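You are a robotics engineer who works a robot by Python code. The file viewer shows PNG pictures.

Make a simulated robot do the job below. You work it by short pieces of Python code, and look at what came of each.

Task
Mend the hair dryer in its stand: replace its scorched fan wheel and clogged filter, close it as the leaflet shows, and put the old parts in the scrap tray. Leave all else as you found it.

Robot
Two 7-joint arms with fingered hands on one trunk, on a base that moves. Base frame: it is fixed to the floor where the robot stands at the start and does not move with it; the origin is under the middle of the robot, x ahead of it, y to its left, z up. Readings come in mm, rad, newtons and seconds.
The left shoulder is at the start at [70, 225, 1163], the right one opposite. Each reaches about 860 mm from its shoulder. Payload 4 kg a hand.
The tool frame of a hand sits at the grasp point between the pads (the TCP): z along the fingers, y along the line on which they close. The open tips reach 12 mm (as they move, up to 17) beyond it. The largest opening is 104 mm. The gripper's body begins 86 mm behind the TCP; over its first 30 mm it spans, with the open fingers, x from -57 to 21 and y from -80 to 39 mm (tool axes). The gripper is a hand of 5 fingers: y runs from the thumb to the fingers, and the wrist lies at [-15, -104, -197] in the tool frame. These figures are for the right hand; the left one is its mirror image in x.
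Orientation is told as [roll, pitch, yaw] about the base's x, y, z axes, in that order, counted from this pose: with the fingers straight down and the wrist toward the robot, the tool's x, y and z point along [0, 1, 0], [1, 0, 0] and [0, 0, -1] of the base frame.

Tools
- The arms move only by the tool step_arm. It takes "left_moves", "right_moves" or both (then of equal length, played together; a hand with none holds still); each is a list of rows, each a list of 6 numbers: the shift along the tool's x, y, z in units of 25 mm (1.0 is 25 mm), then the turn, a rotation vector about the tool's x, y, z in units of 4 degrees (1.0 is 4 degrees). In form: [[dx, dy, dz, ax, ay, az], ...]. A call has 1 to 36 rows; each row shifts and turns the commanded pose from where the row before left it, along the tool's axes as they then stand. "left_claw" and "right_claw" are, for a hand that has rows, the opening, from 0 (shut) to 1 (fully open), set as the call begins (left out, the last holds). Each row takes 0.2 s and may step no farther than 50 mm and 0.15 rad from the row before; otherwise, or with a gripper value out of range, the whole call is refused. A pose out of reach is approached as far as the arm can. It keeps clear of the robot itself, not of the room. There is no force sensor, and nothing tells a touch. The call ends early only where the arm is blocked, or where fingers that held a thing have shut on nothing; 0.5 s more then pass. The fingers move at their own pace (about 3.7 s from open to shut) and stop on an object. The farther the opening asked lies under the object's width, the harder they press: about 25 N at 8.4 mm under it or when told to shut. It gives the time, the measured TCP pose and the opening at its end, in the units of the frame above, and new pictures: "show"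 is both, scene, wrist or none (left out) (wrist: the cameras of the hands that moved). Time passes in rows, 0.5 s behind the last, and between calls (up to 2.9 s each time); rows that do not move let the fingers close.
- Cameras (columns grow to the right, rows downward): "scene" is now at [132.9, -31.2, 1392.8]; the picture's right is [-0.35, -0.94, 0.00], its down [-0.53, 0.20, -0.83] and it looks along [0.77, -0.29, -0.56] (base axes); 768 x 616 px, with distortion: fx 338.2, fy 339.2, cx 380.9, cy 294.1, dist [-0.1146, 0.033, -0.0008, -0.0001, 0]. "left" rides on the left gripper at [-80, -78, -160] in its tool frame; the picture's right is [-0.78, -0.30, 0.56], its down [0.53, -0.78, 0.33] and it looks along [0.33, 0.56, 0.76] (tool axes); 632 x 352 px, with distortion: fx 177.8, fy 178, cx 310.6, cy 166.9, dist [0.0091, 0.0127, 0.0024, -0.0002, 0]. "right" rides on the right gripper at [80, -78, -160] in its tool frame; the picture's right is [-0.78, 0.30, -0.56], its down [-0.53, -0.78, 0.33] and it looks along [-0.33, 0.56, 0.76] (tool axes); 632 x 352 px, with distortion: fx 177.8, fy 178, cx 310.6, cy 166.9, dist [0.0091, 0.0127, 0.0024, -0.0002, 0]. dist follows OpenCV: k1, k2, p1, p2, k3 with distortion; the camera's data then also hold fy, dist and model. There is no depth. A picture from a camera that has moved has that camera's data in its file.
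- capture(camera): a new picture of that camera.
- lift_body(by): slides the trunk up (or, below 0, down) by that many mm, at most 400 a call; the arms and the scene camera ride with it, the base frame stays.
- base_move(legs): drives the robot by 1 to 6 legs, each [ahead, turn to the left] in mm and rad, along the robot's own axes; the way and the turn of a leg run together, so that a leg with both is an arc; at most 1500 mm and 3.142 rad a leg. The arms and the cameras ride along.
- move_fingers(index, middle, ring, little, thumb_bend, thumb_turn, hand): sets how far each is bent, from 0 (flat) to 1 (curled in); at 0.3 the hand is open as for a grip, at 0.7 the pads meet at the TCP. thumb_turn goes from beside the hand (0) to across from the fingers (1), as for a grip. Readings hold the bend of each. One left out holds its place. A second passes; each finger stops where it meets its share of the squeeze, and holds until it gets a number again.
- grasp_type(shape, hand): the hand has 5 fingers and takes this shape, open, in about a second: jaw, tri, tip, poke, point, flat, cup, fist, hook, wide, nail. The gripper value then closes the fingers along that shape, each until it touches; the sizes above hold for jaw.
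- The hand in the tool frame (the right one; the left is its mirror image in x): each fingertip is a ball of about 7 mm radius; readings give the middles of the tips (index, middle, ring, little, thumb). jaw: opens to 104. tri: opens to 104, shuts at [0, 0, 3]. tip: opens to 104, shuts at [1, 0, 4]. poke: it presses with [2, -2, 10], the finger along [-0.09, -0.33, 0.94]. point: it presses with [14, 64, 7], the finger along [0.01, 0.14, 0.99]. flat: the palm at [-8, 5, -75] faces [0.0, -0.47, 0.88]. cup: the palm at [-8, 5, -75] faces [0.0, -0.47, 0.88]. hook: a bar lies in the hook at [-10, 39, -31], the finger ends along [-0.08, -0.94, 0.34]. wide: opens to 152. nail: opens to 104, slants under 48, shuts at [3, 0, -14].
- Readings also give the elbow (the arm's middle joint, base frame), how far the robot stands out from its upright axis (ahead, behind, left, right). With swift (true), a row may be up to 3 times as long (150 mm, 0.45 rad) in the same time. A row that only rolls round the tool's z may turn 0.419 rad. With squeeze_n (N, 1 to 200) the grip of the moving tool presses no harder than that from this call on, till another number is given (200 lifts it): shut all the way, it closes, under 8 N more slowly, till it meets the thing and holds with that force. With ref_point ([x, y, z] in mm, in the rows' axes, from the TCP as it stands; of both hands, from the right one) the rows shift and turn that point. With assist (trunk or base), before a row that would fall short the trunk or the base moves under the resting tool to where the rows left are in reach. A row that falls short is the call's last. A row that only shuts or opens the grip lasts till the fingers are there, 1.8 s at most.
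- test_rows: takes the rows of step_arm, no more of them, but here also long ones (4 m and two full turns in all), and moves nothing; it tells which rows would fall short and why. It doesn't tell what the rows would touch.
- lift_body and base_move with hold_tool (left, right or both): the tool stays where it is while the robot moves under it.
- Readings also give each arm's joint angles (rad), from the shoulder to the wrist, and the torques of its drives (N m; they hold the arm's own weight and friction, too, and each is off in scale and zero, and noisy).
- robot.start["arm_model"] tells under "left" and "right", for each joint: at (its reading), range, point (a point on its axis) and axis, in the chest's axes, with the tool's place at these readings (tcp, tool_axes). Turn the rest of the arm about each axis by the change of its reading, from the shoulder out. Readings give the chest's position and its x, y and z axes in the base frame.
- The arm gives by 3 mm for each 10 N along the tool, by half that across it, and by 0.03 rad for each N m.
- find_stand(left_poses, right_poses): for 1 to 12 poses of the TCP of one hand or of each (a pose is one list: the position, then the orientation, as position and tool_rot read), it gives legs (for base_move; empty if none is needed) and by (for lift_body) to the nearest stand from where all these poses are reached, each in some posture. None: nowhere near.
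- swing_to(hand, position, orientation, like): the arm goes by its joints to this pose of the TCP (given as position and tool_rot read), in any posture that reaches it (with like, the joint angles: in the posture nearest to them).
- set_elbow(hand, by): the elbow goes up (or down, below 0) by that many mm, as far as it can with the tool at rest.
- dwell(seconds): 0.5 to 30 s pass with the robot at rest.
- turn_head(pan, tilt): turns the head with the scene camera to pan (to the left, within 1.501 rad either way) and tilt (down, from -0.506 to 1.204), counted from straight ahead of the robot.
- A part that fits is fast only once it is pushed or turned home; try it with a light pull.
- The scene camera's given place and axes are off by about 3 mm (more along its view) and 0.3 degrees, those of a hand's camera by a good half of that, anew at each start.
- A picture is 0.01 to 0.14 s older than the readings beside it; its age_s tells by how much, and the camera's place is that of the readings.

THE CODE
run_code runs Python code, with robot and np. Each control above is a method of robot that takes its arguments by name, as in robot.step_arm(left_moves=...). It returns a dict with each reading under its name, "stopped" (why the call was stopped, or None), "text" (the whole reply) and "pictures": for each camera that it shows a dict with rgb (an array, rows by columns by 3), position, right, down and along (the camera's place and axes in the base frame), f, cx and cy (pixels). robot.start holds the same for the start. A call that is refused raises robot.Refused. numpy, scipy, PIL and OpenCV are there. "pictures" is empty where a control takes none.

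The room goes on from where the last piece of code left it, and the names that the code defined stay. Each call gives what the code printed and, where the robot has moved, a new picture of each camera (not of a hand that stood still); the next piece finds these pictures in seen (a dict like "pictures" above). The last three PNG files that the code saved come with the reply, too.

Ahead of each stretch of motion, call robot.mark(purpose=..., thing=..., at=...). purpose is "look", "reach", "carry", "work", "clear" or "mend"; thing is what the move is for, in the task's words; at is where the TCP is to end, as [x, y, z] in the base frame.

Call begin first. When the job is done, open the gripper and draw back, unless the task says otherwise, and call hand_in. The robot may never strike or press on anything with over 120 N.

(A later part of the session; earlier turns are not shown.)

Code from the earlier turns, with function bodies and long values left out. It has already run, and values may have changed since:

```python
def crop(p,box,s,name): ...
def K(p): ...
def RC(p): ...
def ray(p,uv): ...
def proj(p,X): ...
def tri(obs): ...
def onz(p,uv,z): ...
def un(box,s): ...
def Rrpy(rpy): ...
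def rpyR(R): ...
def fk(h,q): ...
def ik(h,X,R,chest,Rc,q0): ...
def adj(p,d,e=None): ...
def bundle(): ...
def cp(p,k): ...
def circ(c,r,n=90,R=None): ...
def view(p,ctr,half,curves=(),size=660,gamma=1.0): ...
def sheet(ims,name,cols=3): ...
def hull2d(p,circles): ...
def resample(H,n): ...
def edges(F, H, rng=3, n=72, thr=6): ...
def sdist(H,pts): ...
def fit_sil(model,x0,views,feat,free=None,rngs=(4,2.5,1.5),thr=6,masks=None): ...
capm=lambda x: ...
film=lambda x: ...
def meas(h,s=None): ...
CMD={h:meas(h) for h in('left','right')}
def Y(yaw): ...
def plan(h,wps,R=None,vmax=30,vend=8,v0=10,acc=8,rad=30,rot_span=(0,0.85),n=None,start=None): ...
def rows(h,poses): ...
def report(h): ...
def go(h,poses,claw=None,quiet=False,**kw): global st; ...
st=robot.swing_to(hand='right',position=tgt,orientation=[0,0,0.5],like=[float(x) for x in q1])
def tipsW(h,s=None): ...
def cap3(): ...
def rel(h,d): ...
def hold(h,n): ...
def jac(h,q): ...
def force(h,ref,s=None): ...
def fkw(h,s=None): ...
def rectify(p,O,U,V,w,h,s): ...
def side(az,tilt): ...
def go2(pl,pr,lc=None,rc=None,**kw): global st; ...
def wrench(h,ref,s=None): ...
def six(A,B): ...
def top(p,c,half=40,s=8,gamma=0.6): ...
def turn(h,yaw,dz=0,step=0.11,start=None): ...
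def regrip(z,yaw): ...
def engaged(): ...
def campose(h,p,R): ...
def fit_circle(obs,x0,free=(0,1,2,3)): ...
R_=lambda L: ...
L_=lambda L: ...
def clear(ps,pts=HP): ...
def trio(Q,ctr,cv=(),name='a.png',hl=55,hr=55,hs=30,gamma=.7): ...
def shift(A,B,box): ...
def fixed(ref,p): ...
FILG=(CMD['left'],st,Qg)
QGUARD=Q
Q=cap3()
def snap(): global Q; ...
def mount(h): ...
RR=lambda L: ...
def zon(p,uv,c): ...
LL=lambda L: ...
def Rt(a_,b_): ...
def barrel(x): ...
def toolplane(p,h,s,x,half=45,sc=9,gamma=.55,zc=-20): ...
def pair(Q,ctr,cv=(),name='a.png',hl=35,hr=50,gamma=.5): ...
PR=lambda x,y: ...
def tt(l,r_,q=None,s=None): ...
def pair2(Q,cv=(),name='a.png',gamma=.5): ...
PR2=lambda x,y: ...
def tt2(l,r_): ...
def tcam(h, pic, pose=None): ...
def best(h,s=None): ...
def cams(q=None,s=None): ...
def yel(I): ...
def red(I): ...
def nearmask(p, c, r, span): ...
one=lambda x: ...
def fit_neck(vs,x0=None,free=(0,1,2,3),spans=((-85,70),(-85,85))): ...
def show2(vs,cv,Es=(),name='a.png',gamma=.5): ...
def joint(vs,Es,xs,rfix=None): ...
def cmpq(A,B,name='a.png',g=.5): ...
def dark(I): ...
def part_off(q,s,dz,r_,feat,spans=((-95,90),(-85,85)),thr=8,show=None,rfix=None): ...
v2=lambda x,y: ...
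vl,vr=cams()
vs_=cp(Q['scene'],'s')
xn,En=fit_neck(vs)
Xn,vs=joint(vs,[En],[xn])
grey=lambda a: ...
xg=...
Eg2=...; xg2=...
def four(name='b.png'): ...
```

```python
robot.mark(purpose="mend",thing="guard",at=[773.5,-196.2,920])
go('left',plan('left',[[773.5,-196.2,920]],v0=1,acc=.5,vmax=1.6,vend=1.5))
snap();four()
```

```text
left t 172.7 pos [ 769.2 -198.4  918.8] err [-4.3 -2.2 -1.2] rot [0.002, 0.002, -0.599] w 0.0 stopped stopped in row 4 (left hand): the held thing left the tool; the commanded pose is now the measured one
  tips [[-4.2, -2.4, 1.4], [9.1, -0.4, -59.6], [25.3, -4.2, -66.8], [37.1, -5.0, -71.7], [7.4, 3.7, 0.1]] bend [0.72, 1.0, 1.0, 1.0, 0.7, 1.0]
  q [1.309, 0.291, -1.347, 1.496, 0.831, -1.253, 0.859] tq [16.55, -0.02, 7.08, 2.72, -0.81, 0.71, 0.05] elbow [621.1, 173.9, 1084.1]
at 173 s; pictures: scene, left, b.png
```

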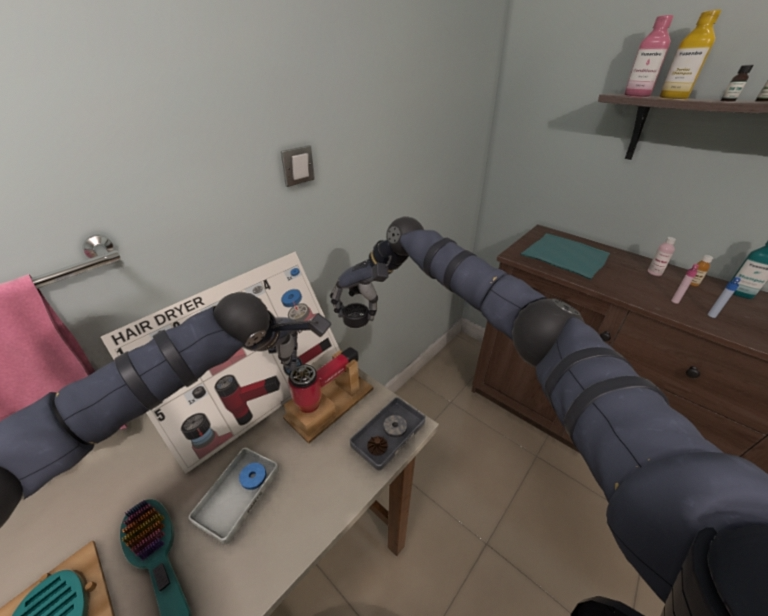

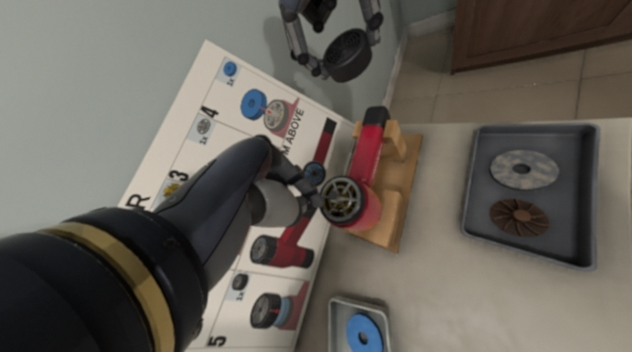

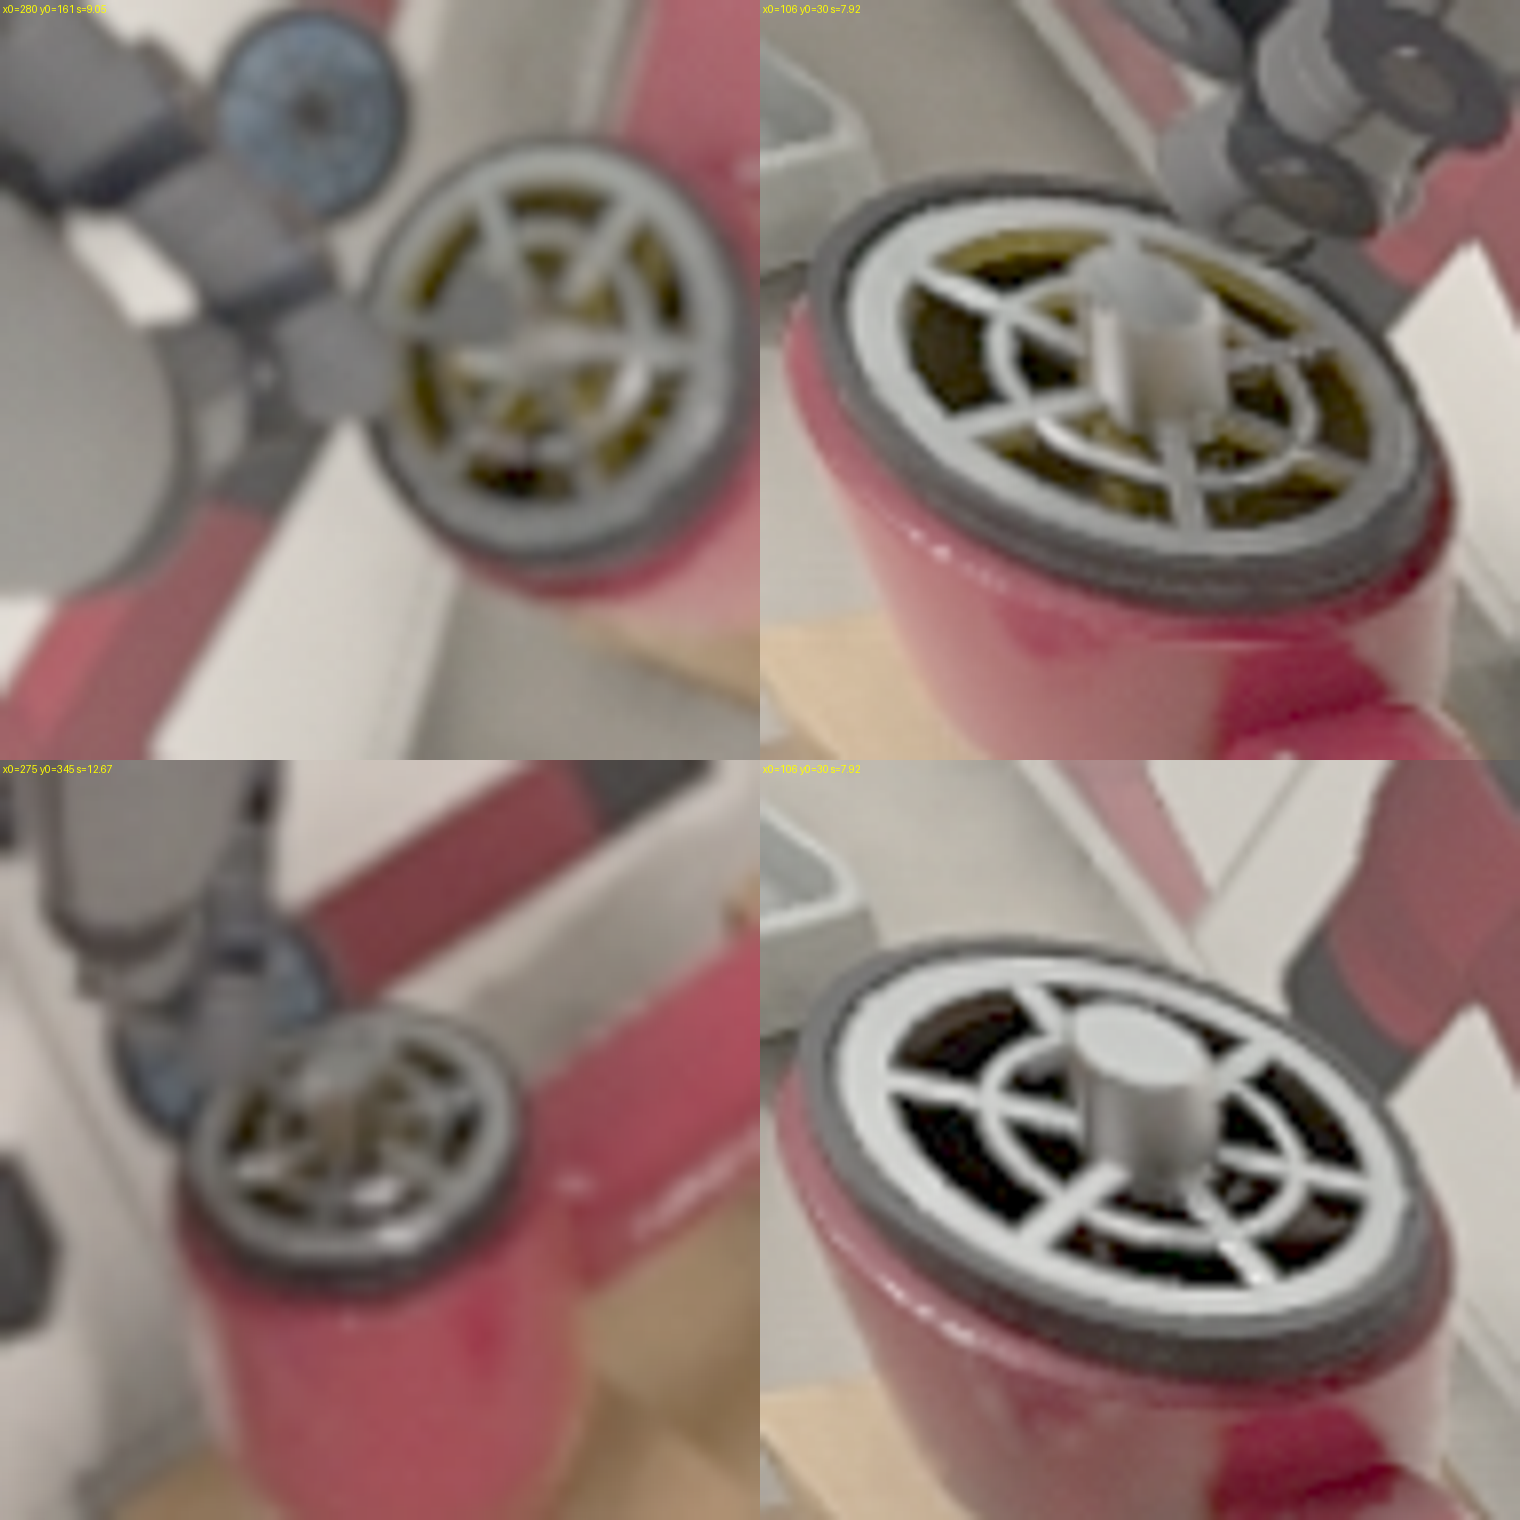

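```python
vl,vr=cams();vs_=cp(Q['scene'],'s')
c_=(691.5,-58.7)
sheet([top(v,(*c_,z),64,5) for z in (773.6,780) for v in (vl,vr,vs_)],'a.png',3)
sheet([view(vl,(*c_,773),50,[],640,.7),view(vr,(*c_,773),60,[],640,.7),view(vs_,(*c_,773),45,[],640,.7)],'b.png',3)
print(CMD['left'], FILG[1]['left_fingertips'] if isinstance(FILG[1],dict) else FILG[1], type(FILG[0]))
```

```text
(array([ 769.2, -198.4,  918.8]), array([[ 5.63819032e-01,  8.25898193e-01, -5.24162325e-04],
       [ 8.25895938e-01, -5.63815728e-01,  2.77942929e-03],
       [ 1.99999467e-03, -1.99999867e-03, -9.99996000e-01]])) [[-8.6, 27.5, 3.9], [9.5, 26.5, 3.9], [25.0, -7.6, -62.9], [35.7, -7.0, -68.5], [-0.2, -30.0, 3.6]] <class 'tuple'>
at 173 s; pictures: a.png, b.png
```

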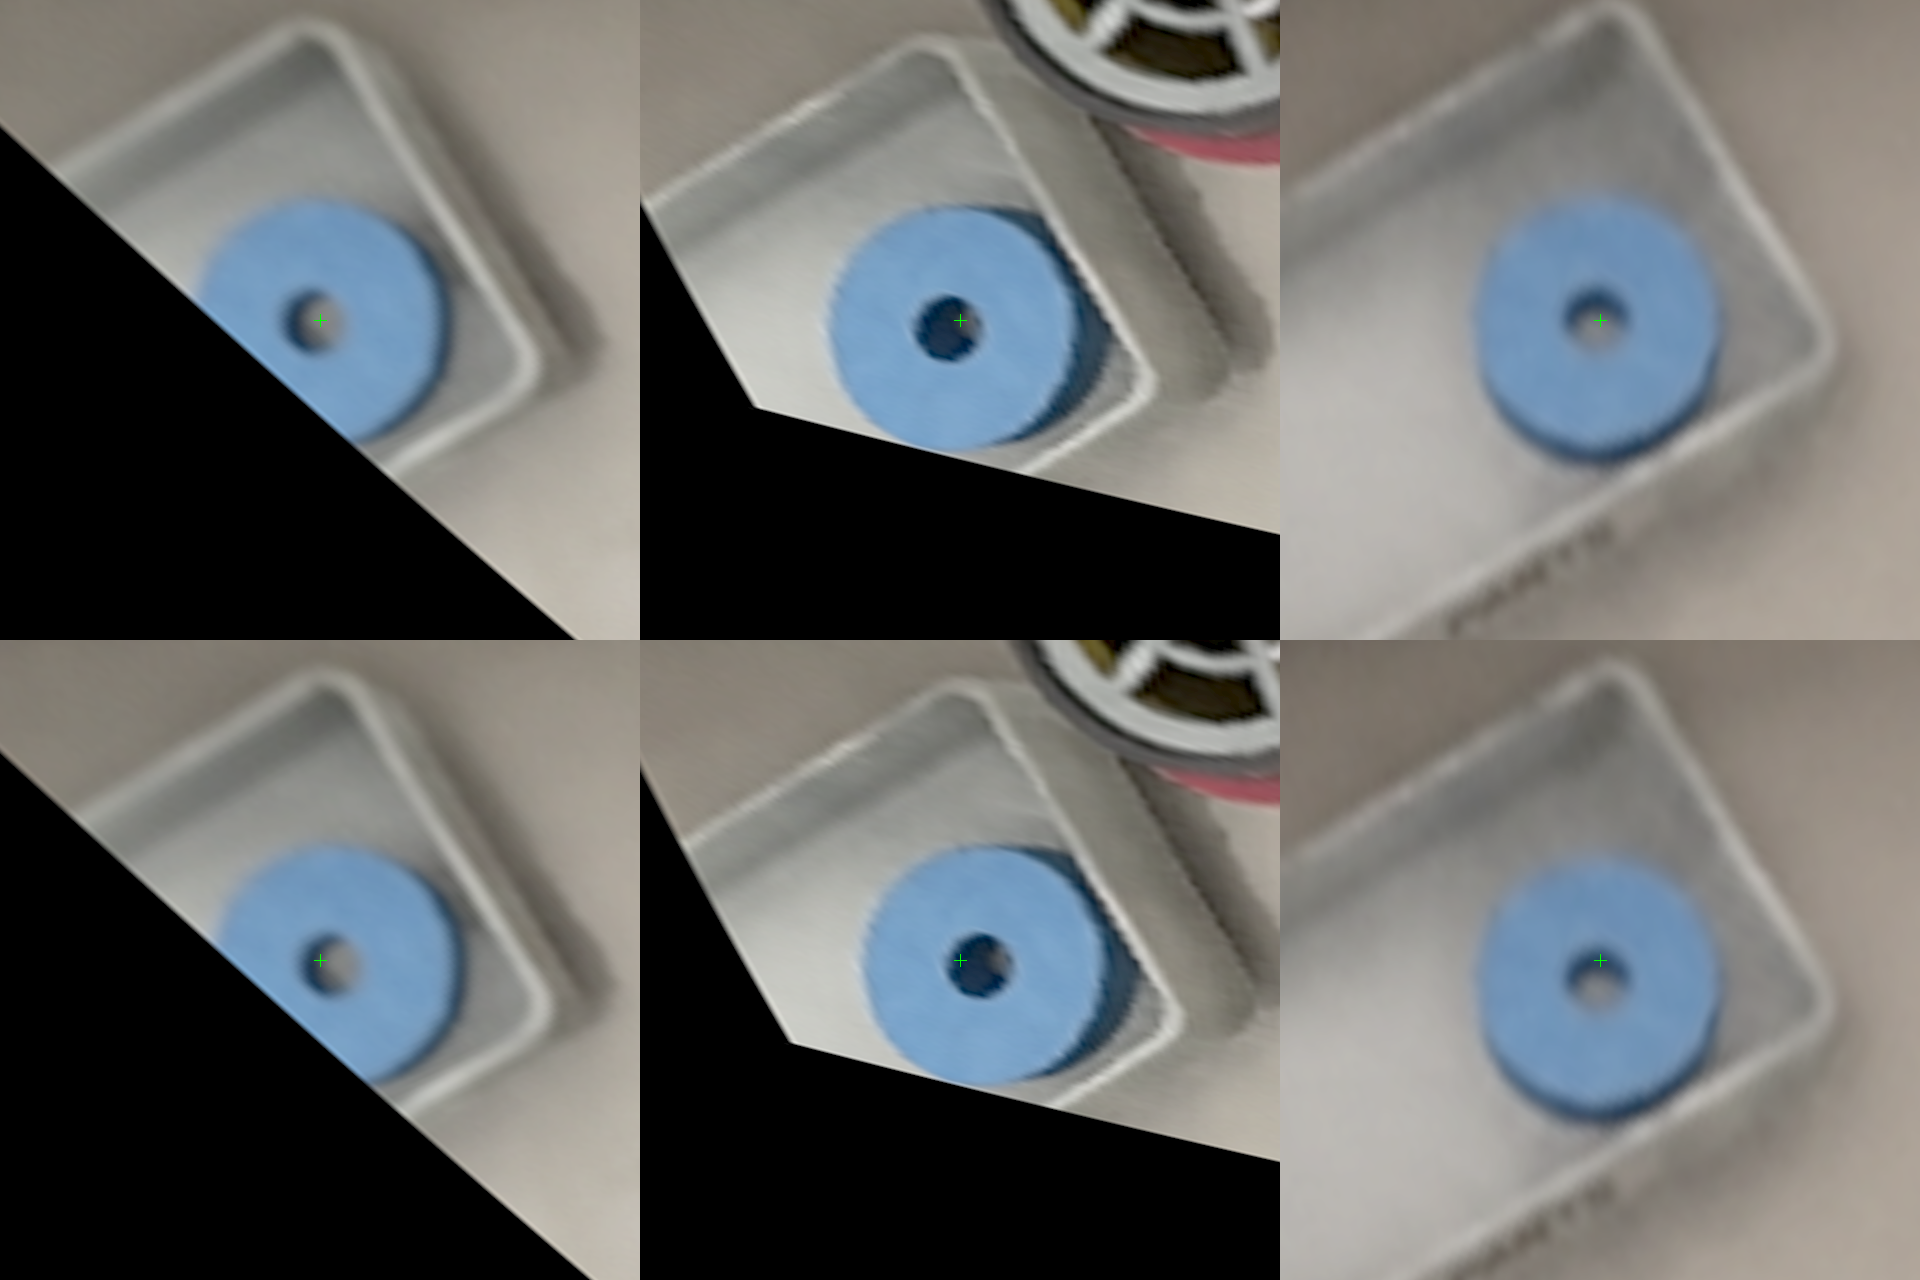

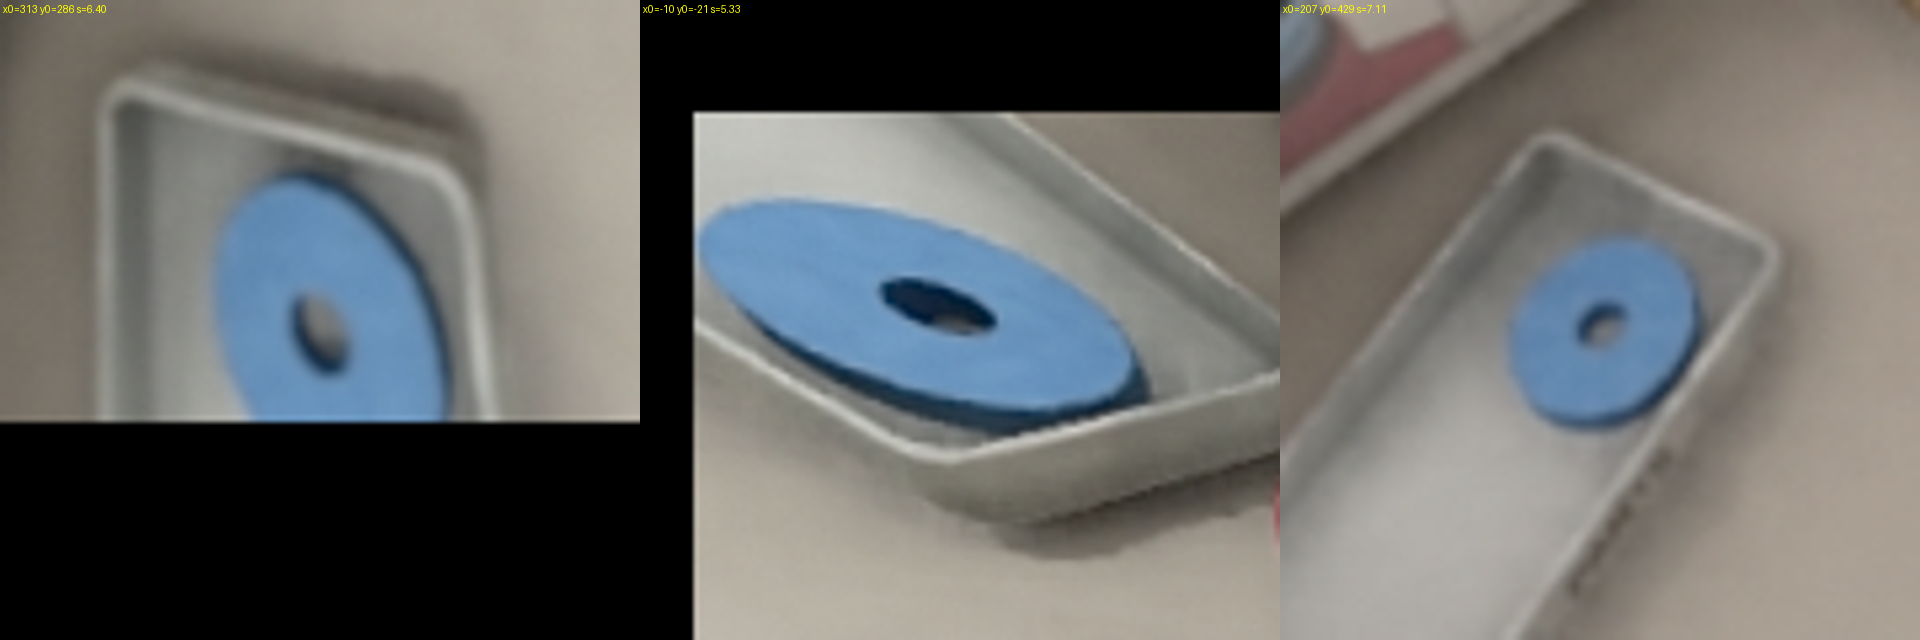

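```python
fl,fr=cams(FILG[2],FILG[1]);T=tipsW('left',FILG[1]);print(T.round(1),FILG[0][0],rpyR(FILG[0][1]))
cv=[circ(T[i],7,30) for i in (0,1,4)]+[circ(T[i]+[0,0,7.5],7,30) for i in (0,1,4)]
sheet([view(fr,(157,65),65,cv,950,.6),view(fl,(322,195),50,cv,950,.6)],'a.png')
u1=np.array([np.cos(np.radians(-58.5)),np.sin(np.radians(-58.5)),0]);u2=np.array([u1[1],-u1[0],0])
def wall(c,d,z): 
    t=np.linspace(-40,30,30)[:,None];c=np.array([*c,z])
    return np.r_[c+u1*d+u2*t,c+u2*d+u1*t]
ims=[]
for v,c0,h_ in((vl,(691.1,-57.5),40),(vr,(689.9,-56.5),60),(vs_,(691.5,-58.1),30)):
    ims.append(view(v,(693,-68,773),h_,[wall(c0,34.6,780.3),wall(c0,35.6,763),circ((*c0,773.6),24.6)],640,.7))
sheet(ims,'b.png')
```

```text
[[ 769.4 -235.   907.1]
 [ 778.8 -219.5  907.2]
 [ 759.2 -187.4  973.9]
 [ 765.7 -178.9  979.5]
 [ 726.6 -195.7  907.3]] [ 751.4 -212.   912. ] [ 2.22044605e-16  2.22044605e-16 -6.00000000e-01]
at 173 s; pictures: a.png, b.png
```

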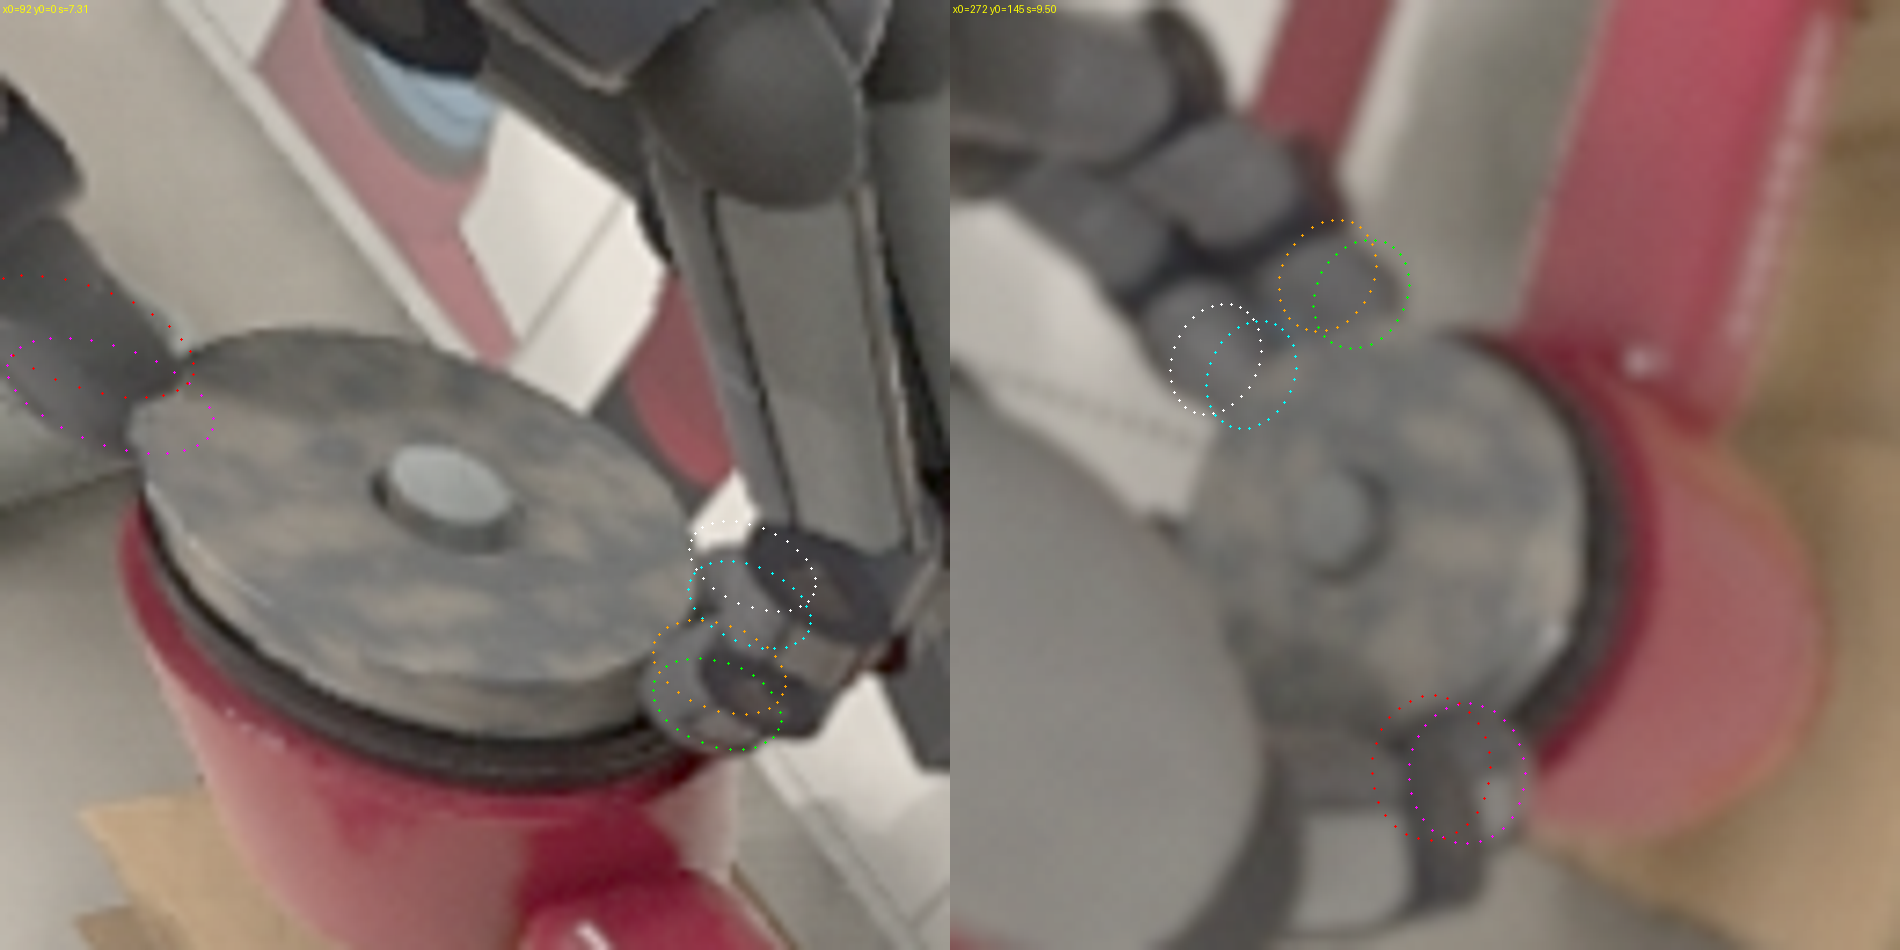

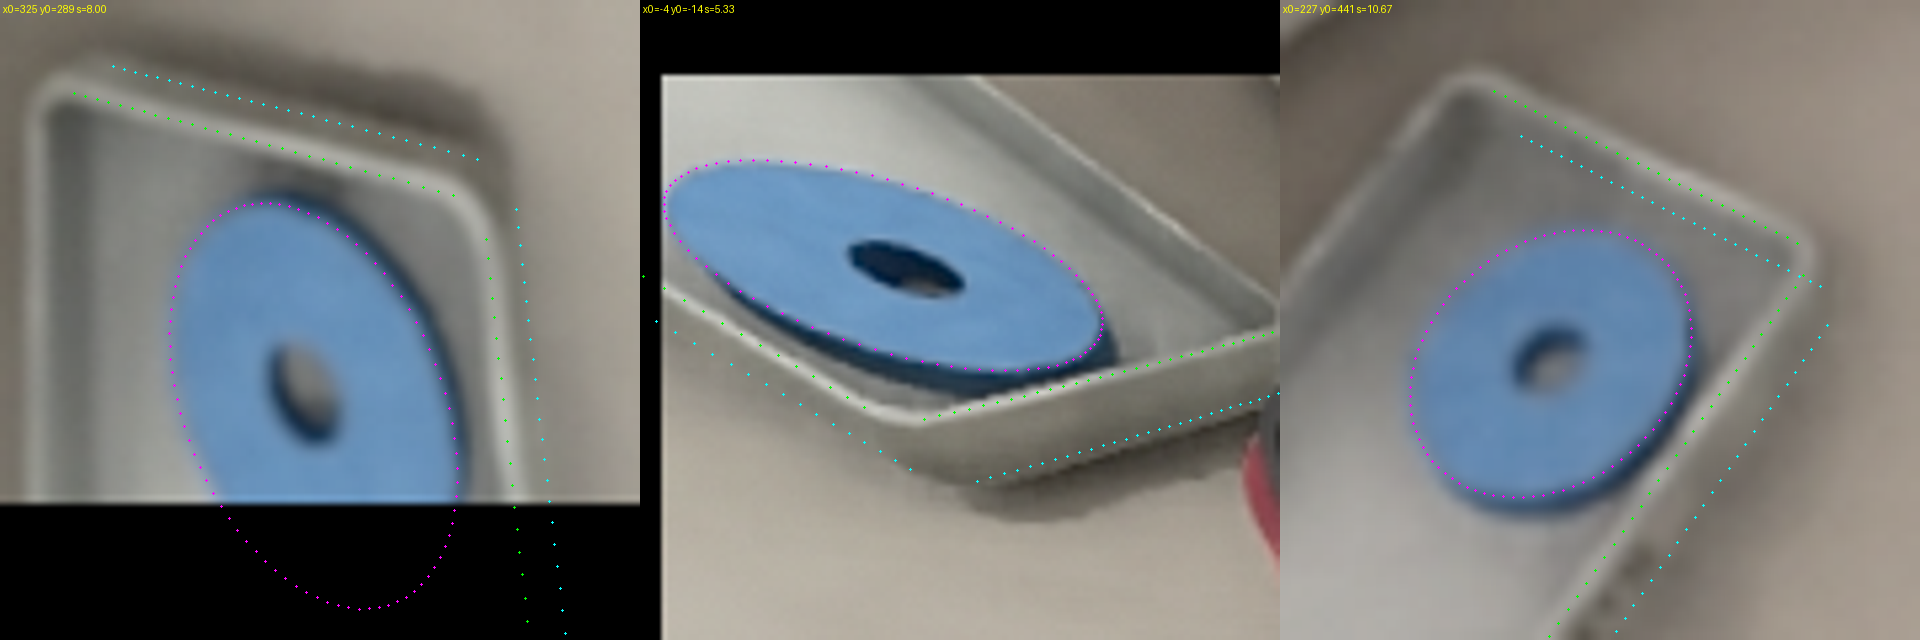

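```python
YF=-0.13;RF=Y(YF);FC=np.array([691.2,-57.8])
PF=np.r_[FC+RF[:2,0]*6,777.5]
ps=plan('left',[[767,-190,958],[PF[0]+8,PF[1]-12,925],PF+[0,0,70]],RF,v0=6,vmax=34,vend=8,rad=[25,60],rot_span=(.2,.95))
ps2=plan('left',[PF],start=ps[-1])
print(len(ps),clear(ps+ps2))
print(robot.test_rows(left_moves=rows('left',ps+ps2))['text'])
print(onz(vs_,(186,472),763),onz(vs_,(285,402),763))
```

```text
11 [(9, 85), (19, 91), (29, 100), (24, 103), (28, 105), (50, 107), (77, 105), (94, 96), (101, 86), (103, 79), (104, 76), (104, 72), (104, 64), (104, 53), (104, 46), (104, 43)]
every row is in reach
left fingertips at the last pose, as now bent (base frame): [[690.0, -55.0, 776.0], [692.0, -43.0, 837.0], [692.0, -26.0, 844.0], [692.0, -14.0, 849.0], [697.0, -45.0, 779.0]]
[773.4  51.8 763. ] [ 823.4 -178.9  763. ]
at 173 s; pictures: scene
```

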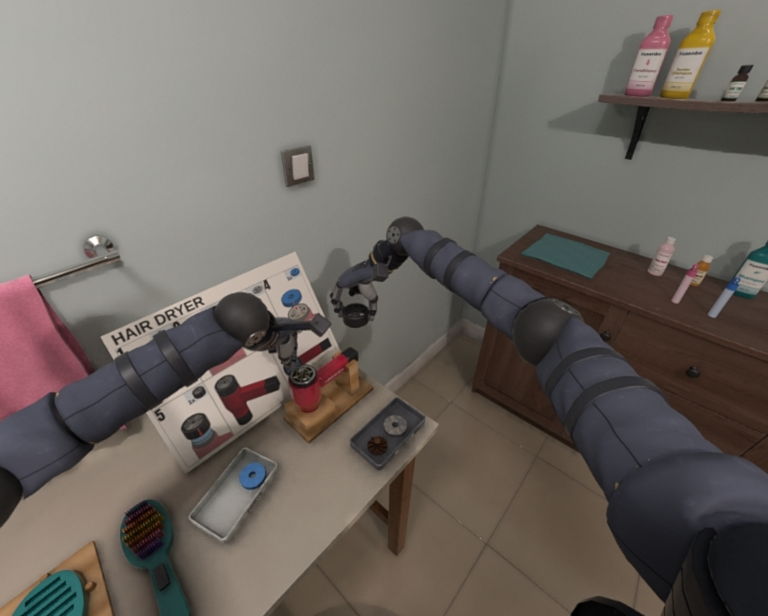

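```python
QGUARD2=Q
robot.mark(purpose="reach",thing="new filter",at=PF.round(1).tolist())
go('left',ps,claw=0.7)
if not st['stopped']:
    st=robot.grasp_type(shape='tri',hand='left')
    go('left',plan('left',[PF+[0,0,20]],v0=6,vmax=9,vend=2,acc=2,n=9),claw=0.505)
snap()
vl,vr=cams();vs_=cp(Q['scene'],'s')
T=tipsW('left');print(T.round(1),best('left')[0])
cv=[circ((*FC,773.6),24.6)]+[np.concatenate([circ(T[i],7,30) for i in (0,1,4)])]+[np.concatenate([circ((*T[i][:2],773.6),7,30) for i in (0,1,4)]),wall(FC,33.7,780.3)]
sheet([view(vl,(*FC,780),48,cv,640,.7),view(vr,(*FC,780),70,cv,640,.7),view(vs_,(*FC,780),35,cv,640,.7)],'b.png',3)
```

```text
left t 175.4 pos [691.7 -51.7 847.9] err [-0.3  0.2  0.4] rot [0.0, -0.002, -0.129] w 74.1 stopped None
  tips [[0.9, 42.9, 4.1], [9.2, -4.0, -47.0], [25.0, -7.5, -54.5], [35.8, -8.1, -62.2], [0.1, -44.3, 2.9]] bend [0.41, 0.93, 0.95, 0.96, 0.42, 0.99]
  q [1.086, 0.623, -1.408, 2.042, 0.518, -1.573, 1.477] tq [13.18, 1.69, 5.97, 3.11, -1.13, 0.2, 0.12] elbow [588.2, 286.7, 1035.7]
left t 178.5 pos [692.2 -52.5 798.4] err [ 0.2 -0.6  0.9] rot [0.0, -0.004, -0.129] w 52.3 stopped None
  tips [[-8.9, 32.8, 3.8], [9.1, 34.2, 3.5], [25.0, -7.5, -54.5], [37.6, -8.3, -62.1], [-0.2, -33.7, 3.7]] bend [0.5, 0.5, 0.95, 0.96, 0.5, 1.0]
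  q [1.011, 0.611, -1.468, 1.96, 0.417, -1.475, 1.501] tq [12.8, 1.12, 5.82, 3.48, -1.14, 0.32, 0.09] elbow [578.4, 285.0, 1016.4]
[[723.6 -65.5 794.7]
 [727.3 -47.9 795. ]
 [687.8 -26.7 852.9]
 [688.6 -14.1 860.5]
 [658.8 -48.4 794.6]] [692.25 -52.15 798.  ]
at 178 s; pictures: scene, left, b.png
```

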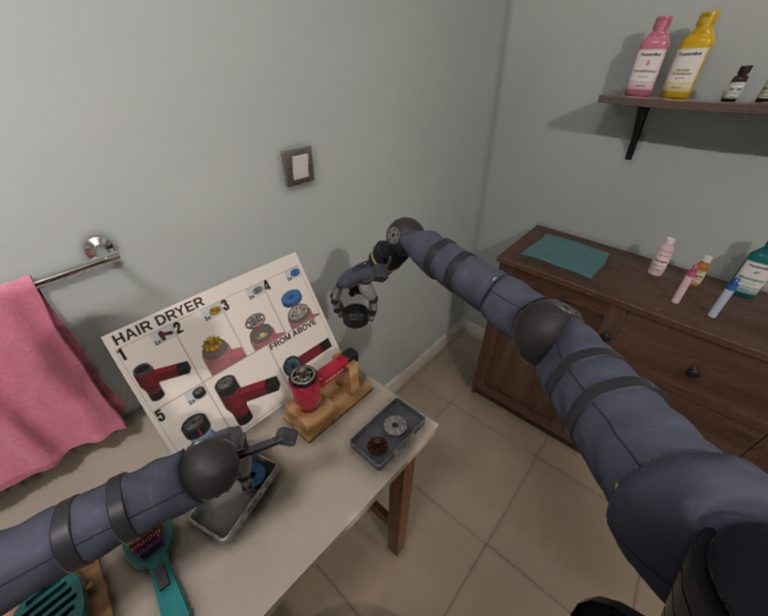

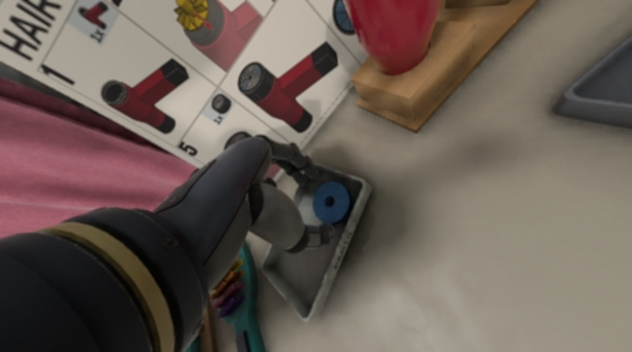

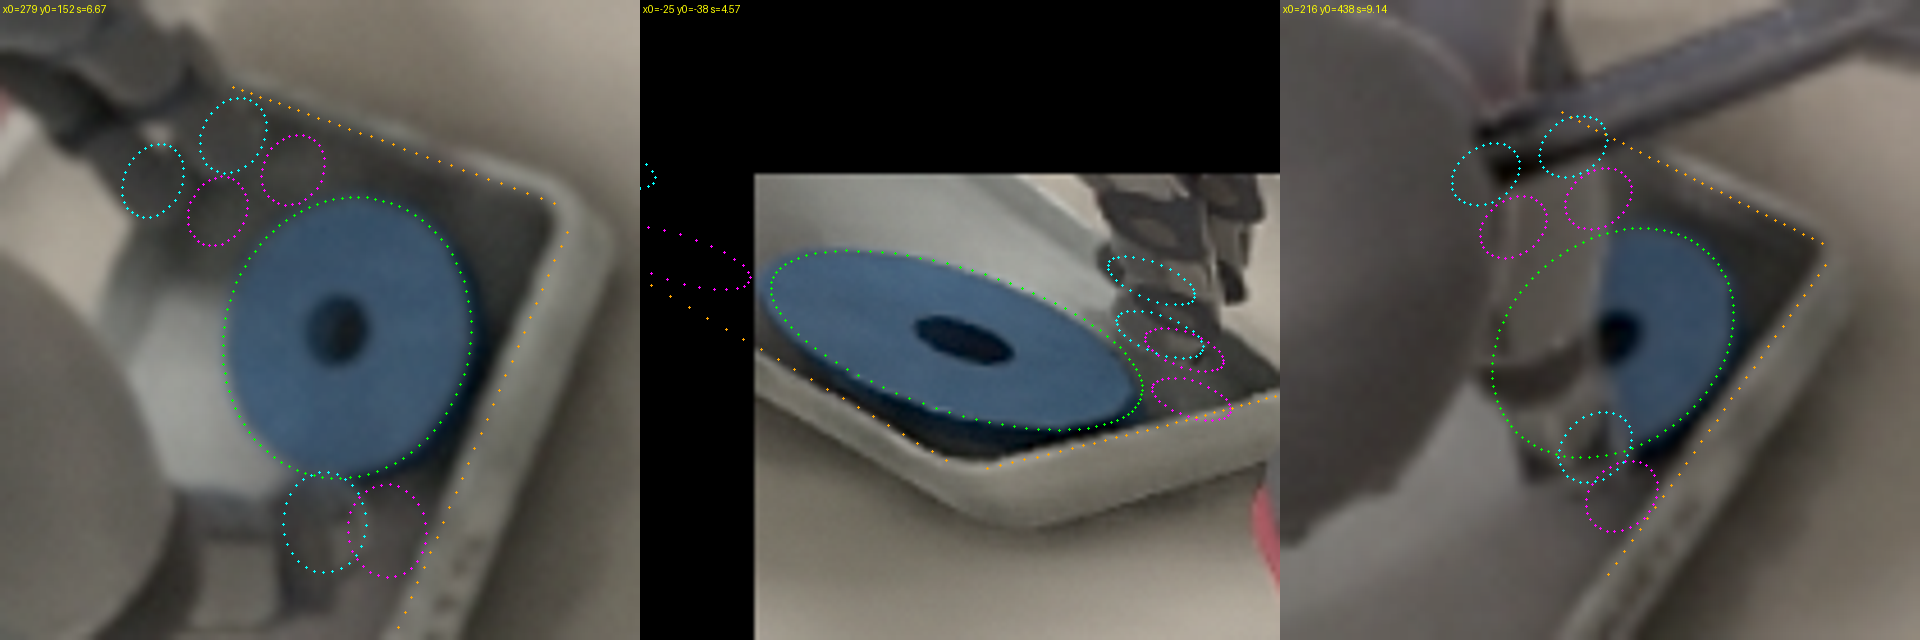

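```python
ref=st
go('left',plan('left',[PF+[0,0.8,-1.8]],v0=5,vmax=6,vend=1.5,acc=1.5))
print(force('left',ref))
snap()
vl,vr=cams();vs_=cp(Q['scene'],'s')
T=tipsW('left');print(T.round(1),best('left')[0])
cv=[circ((*FC,773.6),24.6)]+[np.concatenate([circ(T[i],7,30) for i in (0,1,4)])]+[wall(FC,33.7,780.3)]
sheet([view(vl,(*FC,780),48,cv,900,.5),view(vr,(60,55),60,cv,900,.5)],'b.png',3)
```

```text
left t 180.2 pos [693.1 -50.6 779.6] err [1.1 0.5 3.9] rot [0.001, -0.014, -0.129] w 51.6 stopped None
  tips [[-8.9, 32.8, 3.8], [7.8, 33.5, 4.3], [25.0, -7.5, -54.5], [37.6, -8.3, -62.1], [1.7, -32.9, 3.2]] bend [0.5, 0.5, 0.95, 0.96, 0.5, 1.0]
  q [0.974, 0.606, -1.484, 1.93, 0.363, -1.44, 1.515] tq [9.88, 1.02, 3.56, 2.22, -0.19, 0.12, 0.02] elbow [573.2, 283.1, 1009.9]
[-0.9  0.4 -6.8]
[[724.5 -63.6 776.3]
 [727.4 -47.2 775.8]
 [688.1 -24.8 834. ]
 [688.8 -12.2 841.6]
 [660.7 -44.7 775.9]] [692.8  -50.85 778.75]
at 180 s; pictures: scene, left, b.png
```

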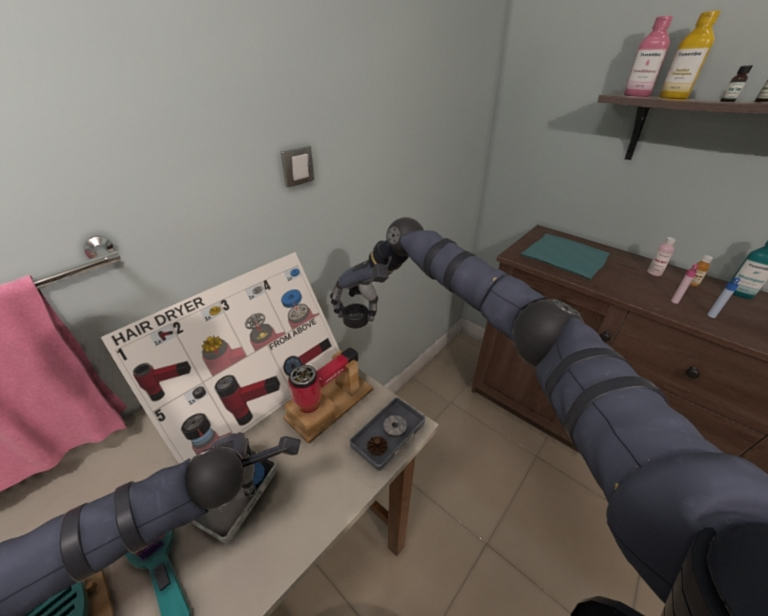

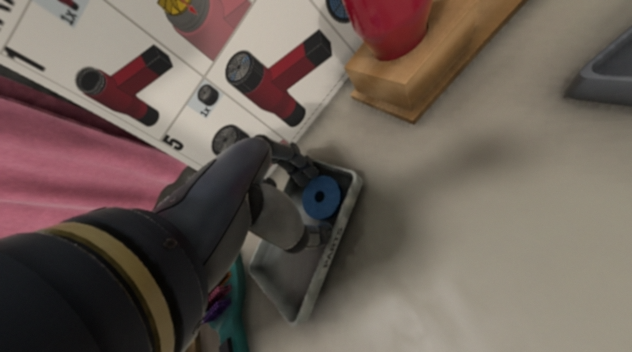

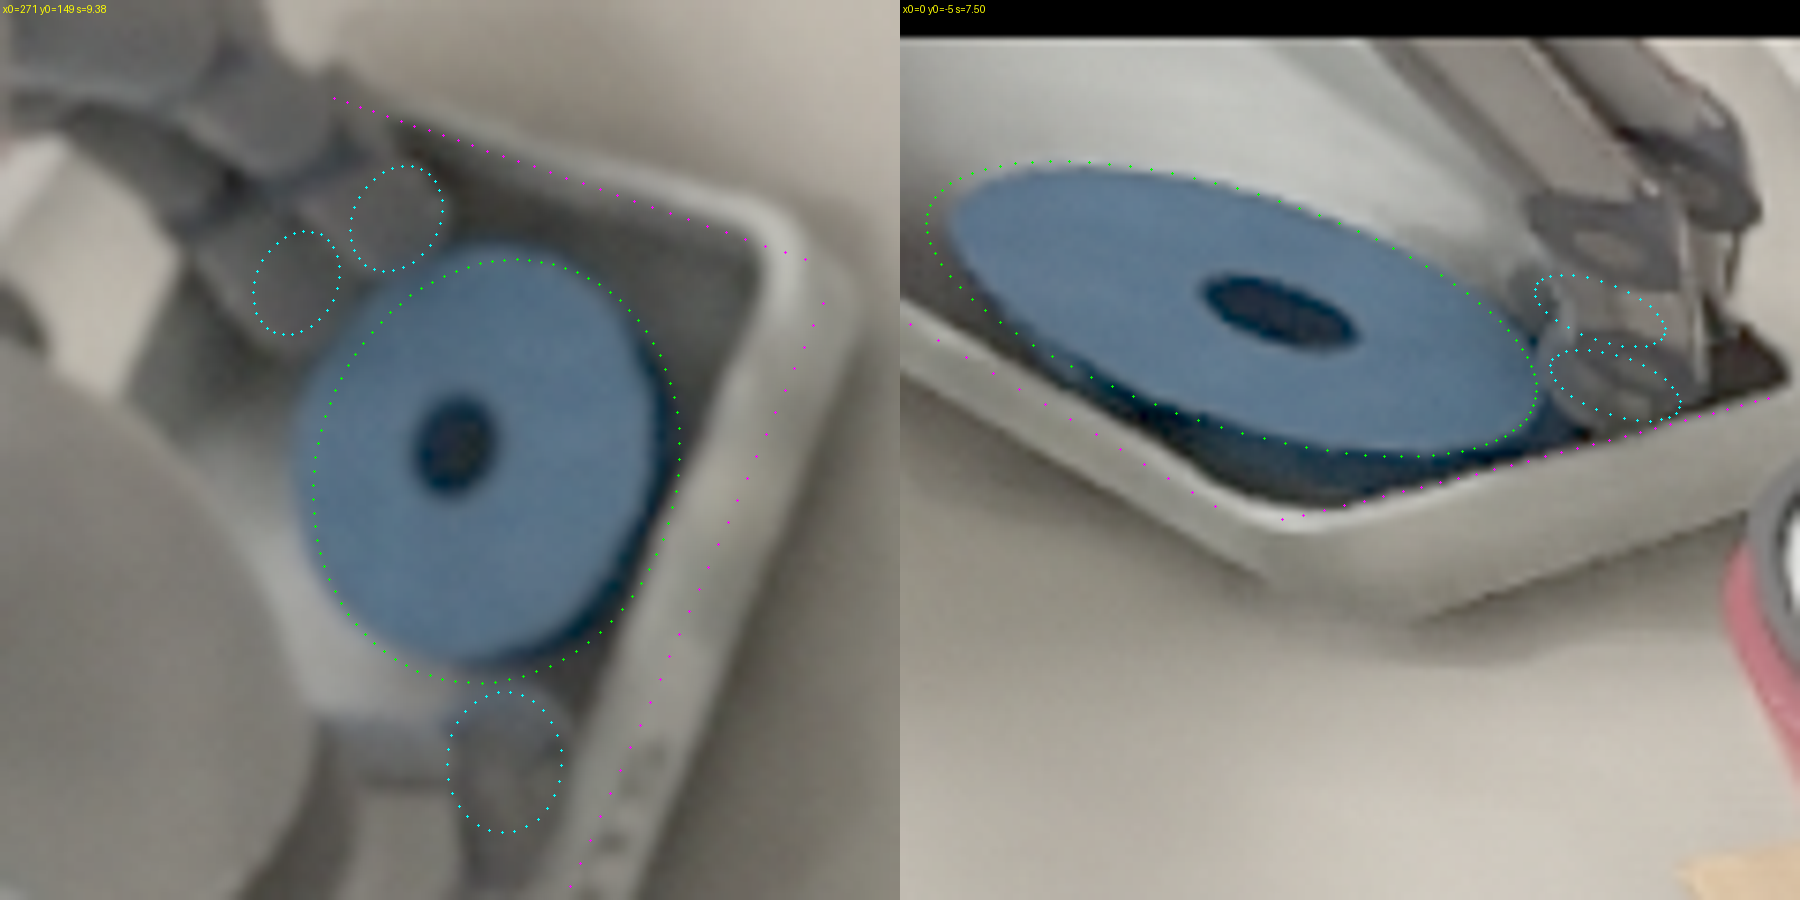

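```python
p_=CMD['left'][0]-RF[:,0]*2.5+RF[:,1]*1.0+[0,0,0.3]
go('left',plan('left',[p_],v0=1,vmax=1,vend=1,n=3),claw=0.46,squeeze_n=8)
print(force('left',ref))
def boxv():
    global vl,vr
    snap()
    vl,vr=cams()
    T=tipsW('left');print(T.round(1),best('left')[0])
    cv=[circ((*FC,773.6),24.6)]+[np.concatenate([circ(T[i],7,30) for i in (0,1,4)])]+[wall(FC,33.7,780.3)]
    sheet([view(vl,(320,197),48,cv,900,.5),view(vr,(60,55),60,cv,900,.5)],'b.png',3)
boxv()
```

```text
left t 181.6 pos [692.4 -53.4 775.3] err [-0.2  0.3 -0.7] rot [0.0, -0.003, -0.131] w 45.5 stopped None
  tips [[-8.8, 30.2, 4.3], [8.5, 28.8, 4.1], [24.6, -7.1, -57.1], [35.8, -8.3, -62.9], [0.4, -30.7, 2.5]] bend [0.52, 0.53, 0.96, 0.97, 0.52, 1.0]
  q [0.995, 0.6, -1.504, 1.922, 0.384, -1.433, 1.525] tq [12.68, 1.48, 5.74, 3.6, -0.84, 0.14, 0.11] elbow [577.7, 283.1, 1010.9]
[-1.5  1.1  0.6]
[[721.2 -66.1 771.1]
 [722.1 -48.7 771.3]
 [688.4 -28.1 832.4]
 [688.7 -16.8 838.2]
 [662.  -49.  772.7]] [692.25 -53.5  776.4 ]
at 182 s; pictures: scene, left, b.png
```

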